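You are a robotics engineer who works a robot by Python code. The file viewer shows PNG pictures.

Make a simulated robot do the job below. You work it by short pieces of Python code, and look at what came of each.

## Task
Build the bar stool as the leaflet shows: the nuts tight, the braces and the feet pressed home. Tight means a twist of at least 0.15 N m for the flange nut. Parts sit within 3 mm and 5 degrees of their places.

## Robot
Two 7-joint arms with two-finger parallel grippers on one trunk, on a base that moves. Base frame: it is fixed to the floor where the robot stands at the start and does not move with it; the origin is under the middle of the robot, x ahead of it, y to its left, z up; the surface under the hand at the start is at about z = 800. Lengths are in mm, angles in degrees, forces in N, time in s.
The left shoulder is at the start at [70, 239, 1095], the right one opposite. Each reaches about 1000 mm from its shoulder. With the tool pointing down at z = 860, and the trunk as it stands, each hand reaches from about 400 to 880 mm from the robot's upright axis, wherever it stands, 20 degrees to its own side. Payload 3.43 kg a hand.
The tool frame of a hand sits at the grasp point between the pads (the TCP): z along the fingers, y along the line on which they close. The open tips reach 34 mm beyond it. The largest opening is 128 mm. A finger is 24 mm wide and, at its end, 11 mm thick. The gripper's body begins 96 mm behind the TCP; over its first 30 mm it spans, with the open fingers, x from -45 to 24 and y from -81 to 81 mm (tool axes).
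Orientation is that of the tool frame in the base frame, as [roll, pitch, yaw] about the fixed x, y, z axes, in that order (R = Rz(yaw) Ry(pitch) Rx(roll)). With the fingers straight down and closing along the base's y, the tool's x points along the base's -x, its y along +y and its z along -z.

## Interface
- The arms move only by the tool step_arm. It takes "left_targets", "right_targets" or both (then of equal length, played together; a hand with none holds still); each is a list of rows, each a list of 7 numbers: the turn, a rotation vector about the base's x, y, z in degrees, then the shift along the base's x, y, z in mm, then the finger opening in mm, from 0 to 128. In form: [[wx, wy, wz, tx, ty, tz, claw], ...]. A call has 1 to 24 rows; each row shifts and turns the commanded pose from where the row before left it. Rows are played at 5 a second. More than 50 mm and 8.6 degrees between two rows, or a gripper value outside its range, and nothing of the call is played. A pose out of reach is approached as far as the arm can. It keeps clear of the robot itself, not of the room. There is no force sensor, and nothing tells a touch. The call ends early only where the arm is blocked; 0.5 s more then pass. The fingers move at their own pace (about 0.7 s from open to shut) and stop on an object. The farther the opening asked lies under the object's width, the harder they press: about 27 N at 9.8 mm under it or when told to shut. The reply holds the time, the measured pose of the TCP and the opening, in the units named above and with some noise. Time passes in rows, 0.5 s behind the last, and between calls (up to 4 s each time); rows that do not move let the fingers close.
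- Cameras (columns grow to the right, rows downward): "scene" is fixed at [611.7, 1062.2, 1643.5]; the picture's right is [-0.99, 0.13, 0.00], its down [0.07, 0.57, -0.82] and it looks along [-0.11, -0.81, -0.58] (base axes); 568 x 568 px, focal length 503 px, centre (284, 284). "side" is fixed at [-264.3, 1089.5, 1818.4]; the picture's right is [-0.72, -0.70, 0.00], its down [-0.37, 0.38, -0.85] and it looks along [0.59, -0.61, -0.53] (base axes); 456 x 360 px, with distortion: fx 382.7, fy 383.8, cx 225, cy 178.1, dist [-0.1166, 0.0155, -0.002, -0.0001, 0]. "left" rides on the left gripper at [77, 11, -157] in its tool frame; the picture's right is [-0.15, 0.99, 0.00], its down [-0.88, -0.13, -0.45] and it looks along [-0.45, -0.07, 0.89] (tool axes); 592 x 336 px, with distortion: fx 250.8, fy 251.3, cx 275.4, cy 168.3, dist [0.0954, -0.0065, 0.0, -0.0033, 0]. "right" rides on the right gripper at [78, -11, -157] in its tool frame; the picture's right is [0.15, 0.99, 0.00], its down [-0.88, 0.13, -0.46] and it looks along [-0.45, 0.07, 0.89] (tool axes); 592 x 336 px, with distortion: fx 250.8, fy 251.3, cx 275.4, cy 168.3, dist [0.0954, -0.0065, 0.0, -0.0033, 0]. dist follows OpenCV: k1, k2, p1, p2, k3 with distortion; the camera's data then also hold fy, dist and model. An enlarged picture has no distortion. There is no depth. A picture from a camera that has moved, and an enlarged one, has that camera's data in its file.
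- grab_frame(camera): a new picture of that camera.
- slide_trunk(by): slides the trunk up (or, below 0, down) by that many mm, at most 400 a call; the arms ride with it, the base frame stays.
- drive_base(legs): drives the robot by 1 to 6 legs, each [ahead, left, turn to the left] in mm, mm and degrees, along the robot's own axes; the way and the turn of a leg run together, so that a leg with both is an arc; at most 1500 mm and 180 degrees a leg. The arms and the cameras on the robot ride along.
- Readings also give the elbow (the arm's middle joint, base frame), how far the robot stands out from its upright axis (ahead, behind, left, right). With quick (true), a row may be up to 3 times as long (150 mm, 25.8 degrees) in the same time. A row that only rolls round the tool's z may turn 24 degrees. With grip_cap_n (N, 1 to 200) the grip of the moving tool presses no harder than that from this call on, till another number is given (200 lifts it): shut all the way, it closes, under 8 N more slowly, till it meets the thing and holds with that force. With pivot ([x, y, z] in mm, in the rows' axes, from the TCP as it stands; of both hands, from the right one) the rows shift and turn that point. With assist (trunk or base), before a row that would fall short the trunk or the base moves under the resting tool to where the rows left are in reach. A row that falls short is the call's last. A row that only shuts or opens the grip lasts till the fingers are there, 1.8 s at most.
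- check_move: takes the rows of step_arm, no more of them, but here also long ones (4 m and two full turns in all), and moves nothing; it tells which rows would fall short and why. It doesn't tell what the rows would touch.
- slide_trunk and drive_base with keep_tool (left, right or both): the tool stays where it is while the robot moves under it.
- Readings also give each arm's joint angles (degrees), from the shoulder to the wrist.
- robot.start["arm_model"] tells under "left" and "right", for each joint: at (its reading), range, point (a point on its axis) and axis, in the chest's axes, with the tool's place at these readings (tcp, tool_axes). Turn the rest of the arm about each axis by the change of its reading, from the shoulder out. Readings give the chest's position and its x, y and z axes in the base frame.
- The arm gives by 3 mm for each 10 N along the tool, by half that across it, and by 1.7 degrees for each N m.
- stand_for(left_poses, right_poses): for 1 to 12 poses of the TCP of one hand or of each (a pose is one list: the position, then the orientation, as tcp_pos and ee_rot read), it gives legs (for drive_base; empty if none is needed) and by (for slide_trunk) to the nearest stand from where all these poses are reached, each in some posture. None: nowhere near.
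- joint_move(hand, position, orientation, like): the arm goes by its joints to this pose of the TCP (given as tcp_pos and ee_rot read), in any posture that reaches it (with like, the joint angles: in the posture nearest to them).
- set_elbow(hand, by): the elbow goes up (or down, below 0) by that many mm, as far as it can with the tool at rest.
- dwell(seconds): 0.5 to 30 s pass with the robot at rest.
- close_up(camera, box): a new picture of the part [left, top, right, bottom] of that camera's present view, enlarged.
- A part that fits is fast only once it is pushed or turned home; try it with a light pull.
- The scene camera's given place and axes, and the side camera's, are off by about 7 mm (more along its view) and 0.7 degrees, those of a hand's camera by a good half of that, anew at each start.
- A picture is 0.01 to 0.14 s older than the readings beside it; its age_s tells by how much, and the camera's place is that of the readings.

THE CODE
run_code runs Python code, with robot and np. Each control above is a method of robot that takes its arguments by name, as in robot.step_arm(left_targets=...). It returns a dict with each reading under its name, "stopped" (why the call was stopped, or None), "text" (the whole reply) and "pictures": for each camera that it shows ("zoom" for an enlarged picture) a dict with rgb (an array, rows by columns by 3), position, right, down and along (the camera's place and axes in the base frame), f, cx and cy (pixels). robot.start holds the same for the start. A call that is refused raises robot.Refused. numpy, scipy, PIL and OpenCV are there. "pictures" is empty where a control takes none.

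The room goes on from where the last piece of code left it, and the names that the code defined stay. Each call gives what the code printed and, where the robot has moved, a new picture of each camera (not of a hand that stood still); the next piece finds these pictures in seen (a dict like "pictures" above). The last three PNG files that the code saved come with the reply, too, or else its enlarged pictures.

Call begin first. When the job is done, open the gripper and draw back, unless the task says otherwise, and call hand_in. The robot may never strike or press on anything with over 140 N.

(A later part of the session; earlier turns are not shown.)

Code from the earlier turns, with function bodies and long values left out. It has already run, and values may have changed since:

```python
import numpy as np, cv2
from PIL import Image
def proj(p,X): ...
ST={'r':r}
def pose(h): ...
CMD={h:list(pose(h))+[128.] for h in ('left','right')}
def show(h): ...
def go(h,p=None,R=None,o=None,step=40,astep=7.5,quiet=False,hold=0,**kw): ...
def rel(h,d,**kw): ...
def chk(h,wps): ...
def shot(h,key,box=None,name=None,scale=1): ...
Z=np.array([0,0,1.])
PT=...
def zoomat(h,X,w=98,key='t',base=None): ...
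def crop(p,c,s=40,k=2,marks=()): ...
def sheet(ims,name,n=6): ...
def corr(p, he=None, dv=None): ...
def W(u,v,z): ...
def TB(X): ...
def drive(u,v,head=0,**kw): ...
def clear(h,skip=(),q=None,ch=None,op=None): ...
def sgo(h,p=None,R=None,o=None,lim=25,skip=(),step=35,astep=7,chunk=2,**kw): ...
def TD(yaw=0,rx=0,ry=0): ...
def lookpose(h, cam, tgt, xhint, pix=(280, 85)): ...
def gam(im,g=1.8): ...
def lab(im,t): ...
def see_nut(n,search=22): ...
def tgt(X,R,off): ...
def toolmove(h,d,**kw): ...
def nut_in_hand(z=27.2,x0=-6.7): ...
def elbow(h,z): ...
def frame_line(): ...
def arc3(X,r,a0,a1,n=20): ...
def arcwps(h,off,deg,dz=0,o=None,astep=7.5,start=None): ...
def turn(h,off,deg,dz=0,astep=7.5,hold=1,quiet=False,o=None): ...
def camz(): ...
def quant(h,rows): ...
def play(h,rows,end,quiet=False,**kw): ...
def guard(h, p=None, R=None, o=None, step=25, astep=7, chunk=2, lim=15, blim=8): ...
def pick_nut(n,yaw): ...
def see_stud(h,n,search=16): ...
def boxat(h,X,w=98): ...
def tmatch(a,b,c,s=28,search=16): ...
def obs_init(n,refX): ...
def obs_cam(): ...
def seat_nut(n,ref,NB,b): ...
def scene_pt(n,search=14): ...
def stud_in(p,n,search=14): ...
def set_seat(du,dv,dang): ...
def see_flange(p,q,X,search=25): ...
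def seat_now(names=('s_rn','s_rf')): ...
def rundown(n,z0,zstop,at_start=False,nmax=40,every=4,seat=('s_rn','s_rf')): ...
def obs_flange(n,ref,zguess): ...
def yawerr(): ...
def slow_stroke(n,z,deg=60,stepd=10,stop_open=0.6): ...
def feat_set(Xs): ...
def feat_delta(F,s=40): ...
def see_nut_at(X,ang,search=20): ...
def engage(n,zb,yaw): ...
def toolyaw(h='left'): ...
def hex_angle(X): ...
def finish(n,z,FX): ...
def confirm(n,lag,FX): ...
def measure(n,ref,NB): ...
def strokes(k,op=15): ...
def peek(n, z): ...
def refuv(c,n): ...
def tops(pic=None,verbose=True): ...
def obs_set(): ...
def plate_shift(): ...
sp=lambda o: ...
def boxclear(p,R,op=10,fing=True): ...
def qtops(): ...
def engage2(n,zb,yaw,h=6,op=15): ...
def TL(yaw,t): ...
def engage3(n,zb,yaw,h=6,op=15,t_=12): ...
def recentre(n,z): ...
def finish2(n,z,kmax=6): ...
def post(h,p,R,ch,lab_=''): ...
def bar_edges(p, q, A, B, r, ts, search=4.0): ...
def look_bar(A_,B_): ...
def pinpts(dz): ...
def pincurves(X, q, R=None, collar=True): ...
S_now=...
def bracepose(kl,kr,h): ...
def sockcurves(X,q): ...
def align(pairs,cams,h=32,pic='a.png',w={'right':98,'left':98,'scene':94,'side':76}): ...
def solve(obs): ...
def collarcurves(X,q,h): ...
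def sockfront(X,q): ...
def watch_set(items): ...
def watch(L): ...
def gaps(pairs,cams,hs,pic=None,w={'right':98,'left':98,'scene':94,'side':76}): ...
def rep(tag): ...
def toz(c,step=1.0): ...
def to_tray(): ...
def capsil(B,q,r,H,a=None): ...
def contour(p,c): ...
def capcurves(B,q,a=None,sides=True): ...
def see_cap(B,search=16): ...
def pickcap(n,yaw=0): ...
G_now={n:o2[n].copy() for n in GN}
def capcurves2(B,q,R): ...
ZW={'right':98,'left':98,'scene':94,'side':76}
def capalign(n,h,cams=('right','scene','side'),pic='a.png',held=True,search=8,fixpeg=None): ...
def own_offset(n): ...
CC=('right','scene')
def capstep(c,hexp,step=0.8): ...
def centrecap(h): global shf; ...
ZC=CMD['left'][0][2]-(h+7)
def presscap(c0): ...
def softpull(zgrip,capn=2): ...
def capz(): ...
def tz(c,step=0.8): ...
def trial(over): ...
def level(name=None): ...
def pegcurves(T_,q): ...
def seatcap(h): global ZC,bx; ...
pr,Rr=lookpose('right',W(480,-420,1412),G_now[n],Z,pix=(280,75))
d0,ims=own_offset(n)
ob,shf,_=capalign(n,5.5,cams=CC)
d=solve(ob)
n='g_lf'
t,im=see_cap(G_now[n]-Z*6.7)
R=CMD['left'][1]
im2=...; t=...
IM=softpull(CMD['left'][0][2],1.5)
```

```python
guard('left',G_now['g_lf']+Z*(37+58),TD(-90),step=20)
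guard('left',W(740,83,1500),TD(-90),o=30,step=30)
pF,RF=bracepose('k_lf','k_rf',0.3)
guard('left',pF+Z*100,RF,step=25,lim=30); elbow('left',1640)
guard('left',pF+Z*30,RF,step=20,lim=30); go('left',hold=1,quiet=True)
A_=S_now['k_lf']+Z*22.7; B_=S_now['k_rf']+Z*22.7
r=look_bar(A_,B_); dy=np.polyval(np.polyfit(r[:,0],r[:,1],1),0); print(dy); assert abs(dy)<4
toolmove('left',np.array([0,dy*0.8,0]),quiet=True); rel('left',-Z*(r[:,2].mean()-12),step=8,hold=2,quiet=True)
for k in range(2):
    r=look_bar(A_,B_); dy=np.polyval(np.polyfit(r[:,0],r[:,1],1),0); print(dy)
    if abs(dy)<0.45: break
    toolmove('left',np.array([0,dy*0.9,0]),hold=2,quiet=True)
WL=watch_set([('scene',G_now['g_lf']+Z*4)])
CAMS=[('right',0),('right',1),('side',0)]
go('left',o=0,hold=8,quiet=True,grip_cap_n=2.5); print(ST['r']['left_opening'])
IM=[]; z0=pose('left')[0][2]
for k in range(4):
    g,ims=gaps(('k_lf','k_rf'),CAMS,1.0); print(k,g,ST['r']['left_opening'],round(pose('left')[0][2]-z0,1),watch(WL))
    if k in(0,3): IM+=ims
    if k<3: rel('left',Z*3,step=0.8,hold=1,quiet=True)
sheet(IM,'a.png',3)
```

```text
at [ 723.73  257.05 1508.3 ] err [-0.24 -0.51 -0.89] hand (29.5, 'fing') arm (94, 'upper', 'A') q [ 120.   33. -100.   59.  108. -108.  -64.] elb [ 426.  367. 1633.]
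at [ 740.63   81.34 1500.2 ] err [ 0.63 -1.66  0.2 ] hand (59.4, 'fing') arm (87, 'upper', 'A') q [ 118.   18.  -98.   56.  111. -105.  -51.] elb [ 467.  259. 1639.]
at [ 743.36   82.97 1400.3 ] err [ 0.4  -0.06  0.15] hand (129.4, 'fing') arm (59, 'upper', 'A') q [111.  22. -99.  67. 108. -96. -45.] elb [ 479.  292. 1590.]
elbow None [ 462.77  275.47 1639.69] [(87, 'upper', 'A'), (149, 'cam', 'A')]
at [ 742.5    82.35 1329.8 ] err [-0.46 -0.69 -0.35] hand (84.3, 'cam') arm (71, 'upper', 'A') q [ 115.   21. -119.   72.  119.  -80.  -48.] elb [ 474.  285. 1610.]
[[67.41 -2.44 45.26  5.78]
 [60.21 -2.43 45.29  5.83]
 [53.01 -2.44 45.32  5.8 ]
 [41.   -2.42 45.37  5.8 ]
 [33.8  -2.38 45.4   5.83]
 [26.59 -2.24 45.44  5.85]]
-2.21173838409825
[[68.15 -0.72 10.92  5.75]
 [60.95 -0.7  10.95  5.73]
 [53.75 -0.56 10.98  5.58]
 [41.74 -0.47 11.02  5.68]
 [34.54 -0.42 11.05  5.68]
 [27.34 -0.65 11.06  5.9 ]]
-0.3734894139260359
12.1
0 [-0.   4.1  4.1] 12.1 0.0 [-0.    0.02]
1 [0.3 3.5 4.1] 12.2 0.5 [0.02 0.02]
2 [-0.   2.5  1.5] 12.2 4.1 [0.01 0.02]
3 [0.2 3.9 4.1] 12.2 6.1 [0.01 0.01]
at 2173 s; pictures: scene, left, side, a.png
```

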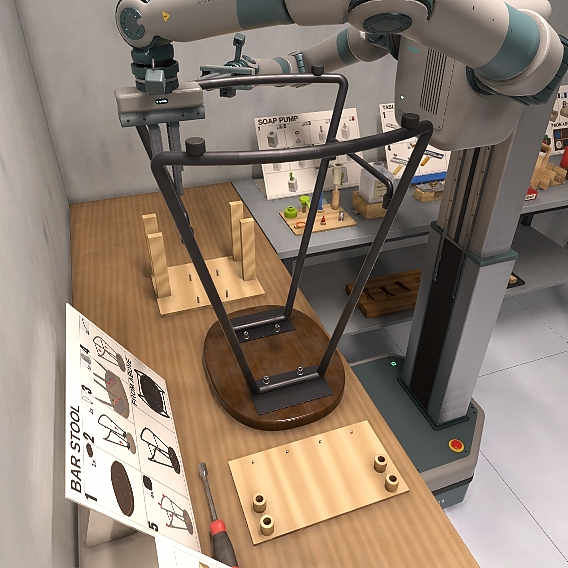

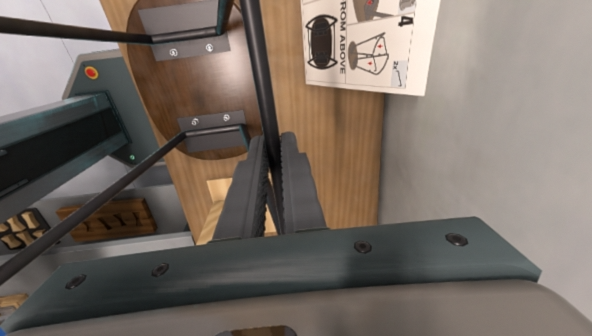

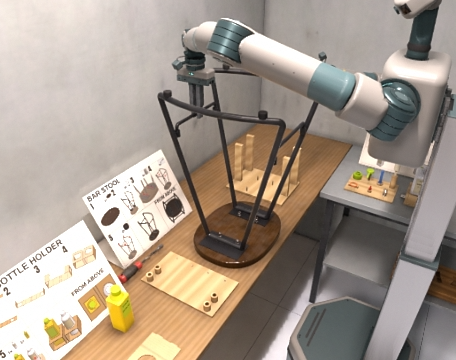

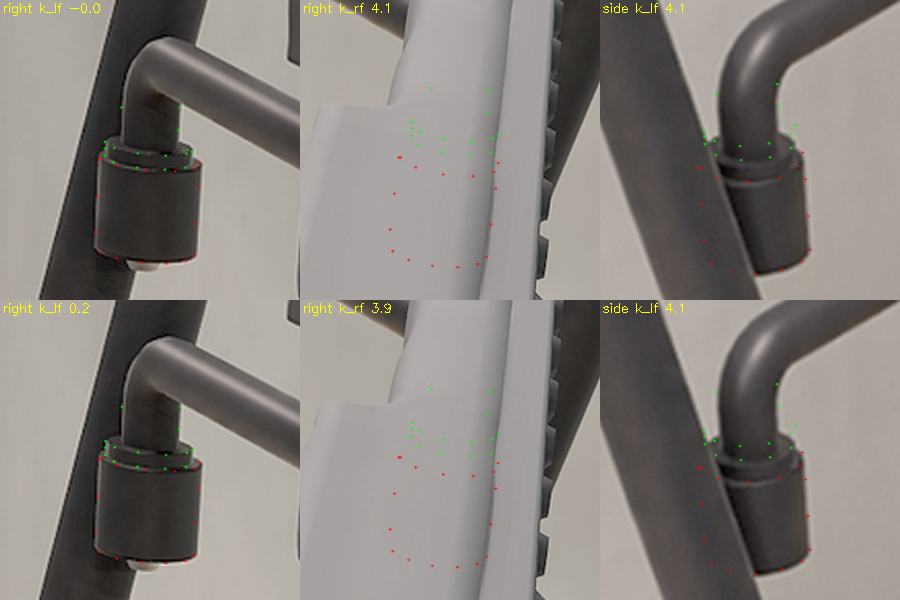

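```python
go('left',o=30,hold=3,quiet=True,grip_cap_n=200)
rel('left',Z*70,step=15,quiet=True)
guard('left',W(720,83,1460),TD(-90),step=25)
guard('left',W(565,60,1510),TD(-90),o=60,step=30); go('left',hold=2,quiet=True)
ims=[]
for n_ in ['s_ln','s_lf','s_rn','s_rf']:
    for cam in ('left','scene'):
        p=zoomat(cam,PT[n_],ZW[cam],'t'); q=corr(p); sc=p['f']/np.linalg.norm(PT[n_]-q['position'])
        ims.append(lab(cv2.resize(crop(dict(rgb=gam(p['rgb'],1.4)),proj(q,PT[n_])[0],sc*22,150/(sc*22)),(300,300)),cam+' '+n_))
sheet(ims,'a.png',4)
```

```text
at [ 719.81   82.68 1460.1 ] err [-0.19 -0.32  0.1 ] hand (121.8, 'house') arm (95, 'upper', 'A') q [ 125.   20. -116.   68.  124.  -91.  -49.] elb [ 442.  278. 1672.]
at [ 566.28   58.7  1510.3 ] err [ 1.28 -1.3   0.3 ] hand (136.5, 'fing') arm (120, 'upper', 'A') q [ 138.   28. -113.   96.  131.  -89.  -31.] elb [ 367.  332. 1732.]
at 2181 s; pictures: scene, left, side, a.png
```

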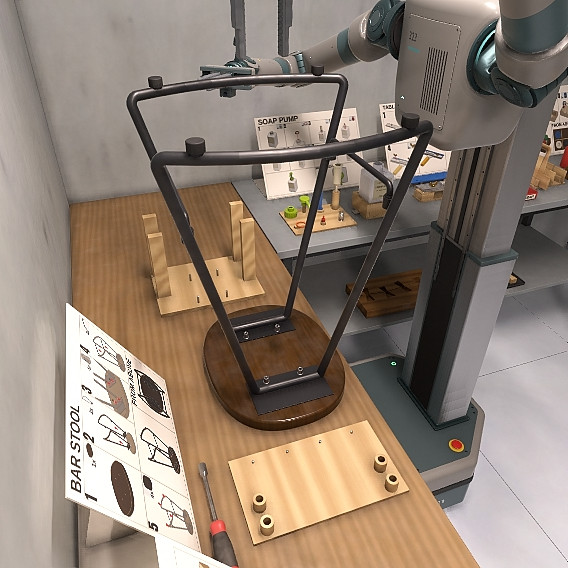

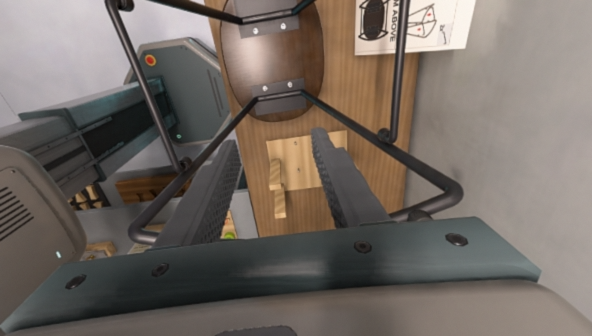

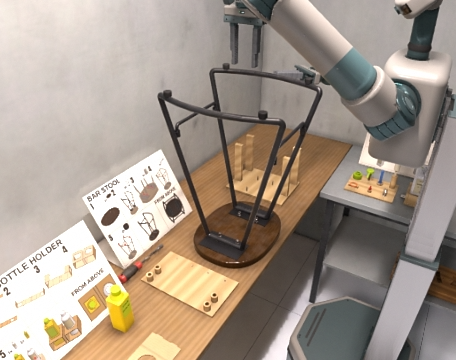

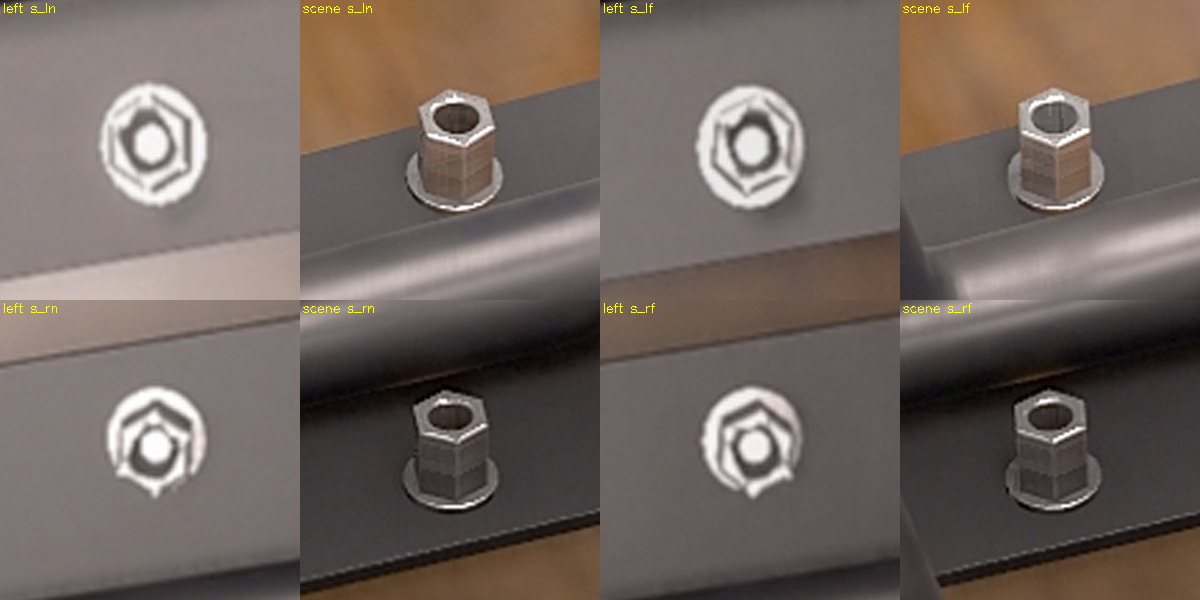

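```python
go('left',o=90,hold=1,quiet=True); go('right',o=90,hold=2,quiet=True)
drive(-380,-80,0)
print(TB(pose('left')[0]),TB(pose('right')[0]),clear('left'),clear('right'),ST['r']['left_opening'],ST['r']['right_opening'])
robot.dwell(seconds=2)
a=robot.start['pictures']['scene']['rgb']; b=shot('scene','t')['rgb']
Image.fromarray(np.hstack([a,b])).resize((1704,852),Image.LANCZOS).save('a.png')
a=robot.start['pictures']['side']['rgb']; b=shot('side','t')['rgb']
Image.fromarray(np.hstack([a,b])).resize((1824,720),Image.LANCZOS).save('b.png')
shot('side','t',[110,45,400,274],'c.png',2)
```

```text
stopped None base [-373.47  -75.33    0.  ] 0.5
[ 167.55   60.89 1508.6 ] [ 183.25 -289.8  1353.7 ] [(183, 'f1', 'B'), (211, 'f1', 'A')] [(232, 'f1', 'B'), (236, 'f2', 'B')] 89.8 90.5
at 2188 s; pictures: scene, right, left, side, a.png, b.png, c.png
```

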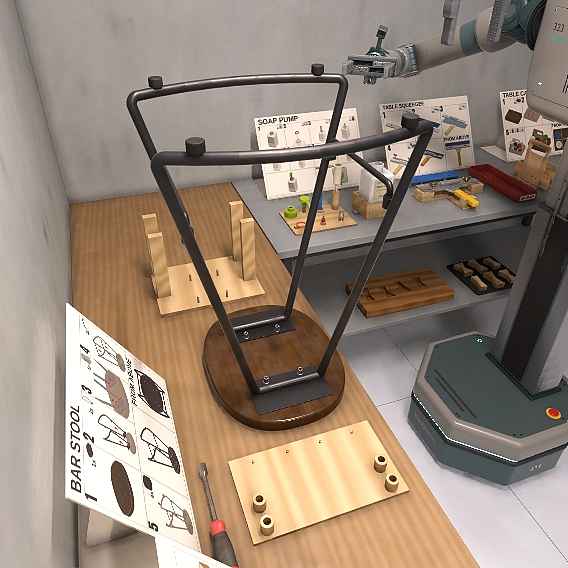

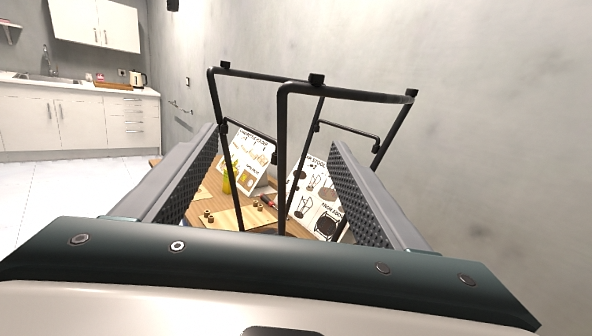

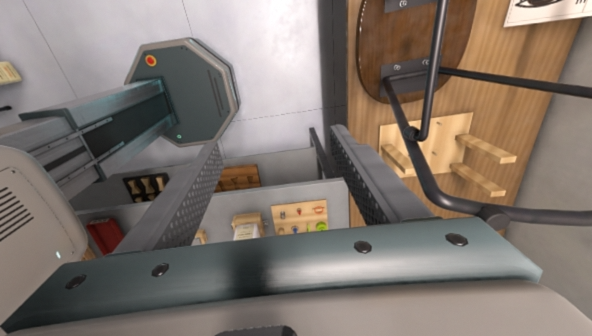

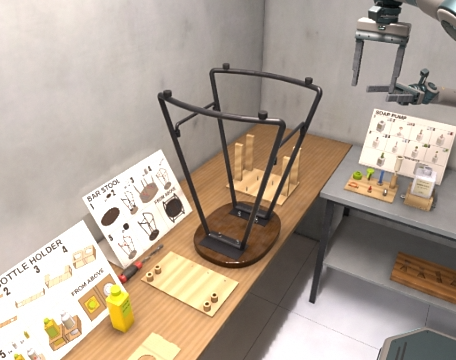

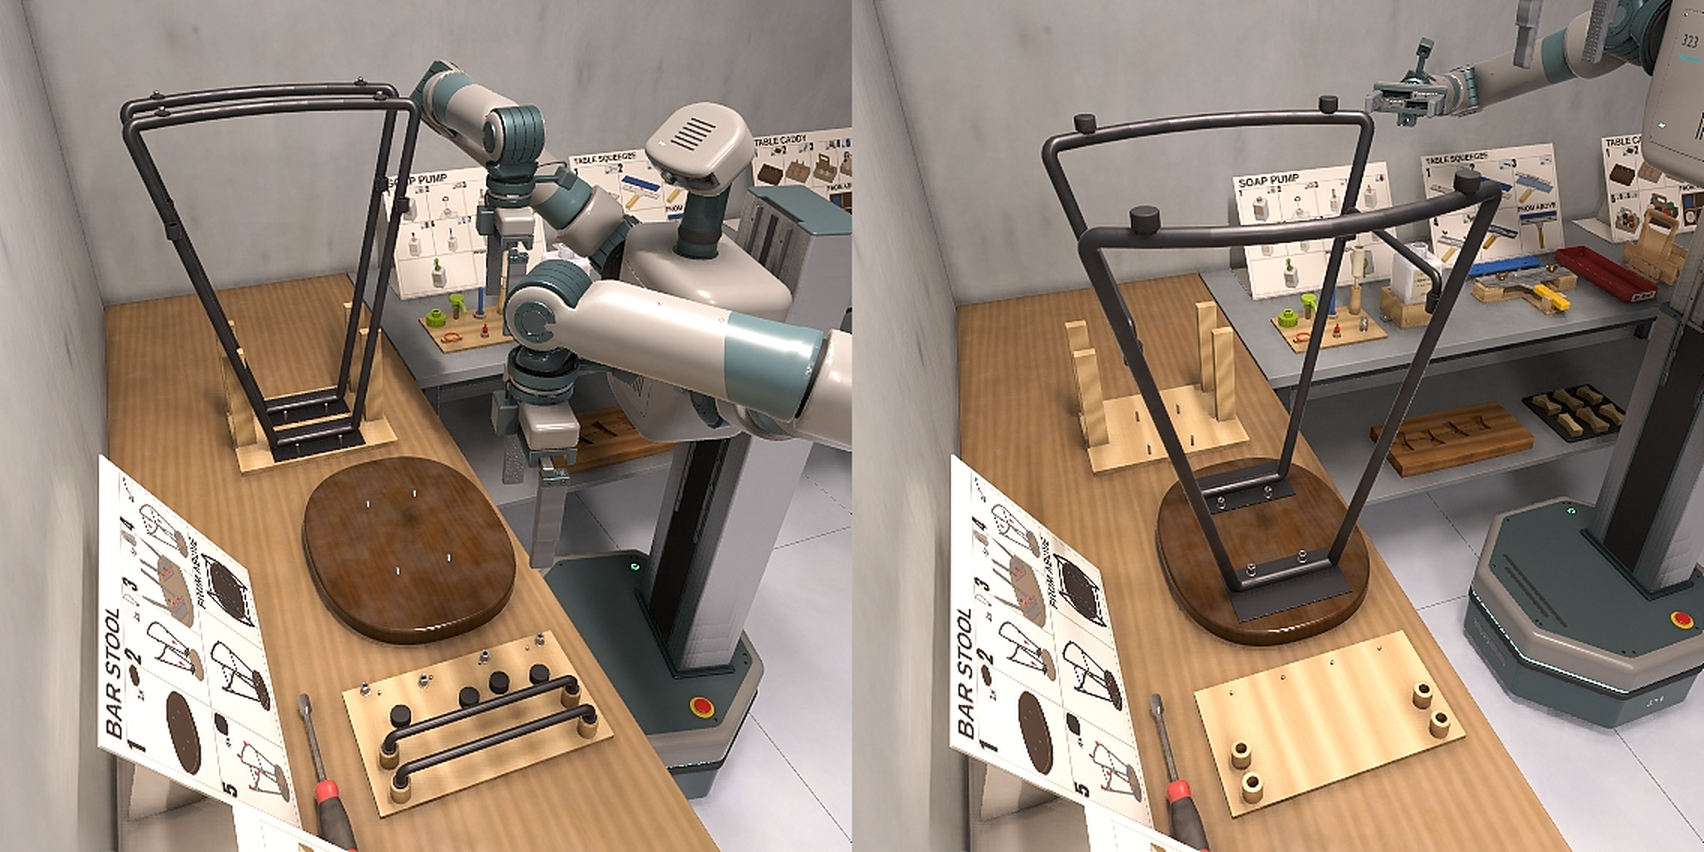

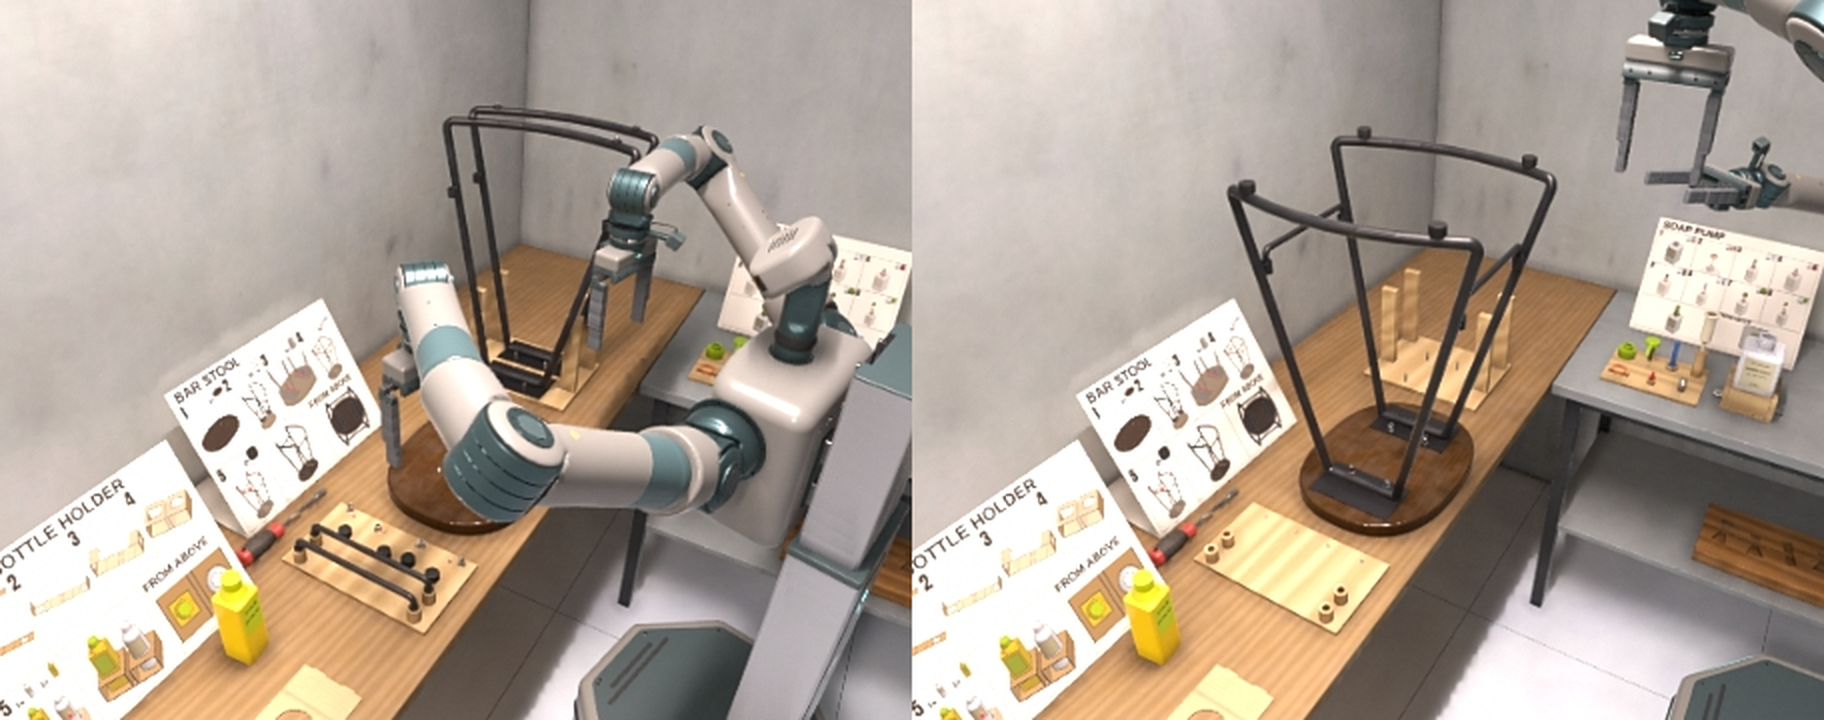

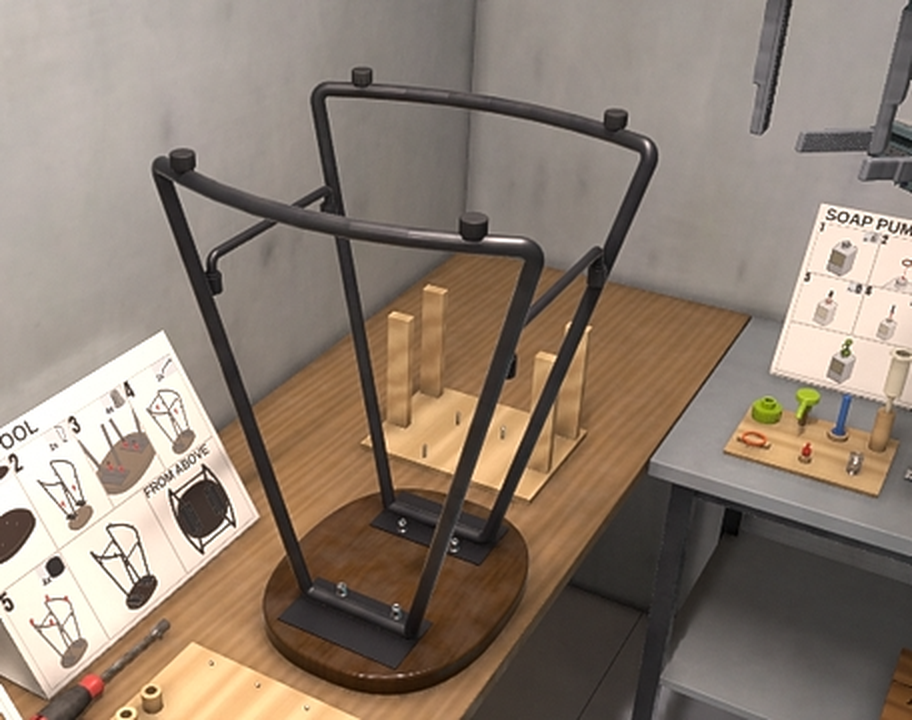

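Request:
hand_in()

```text
Handed in.
```

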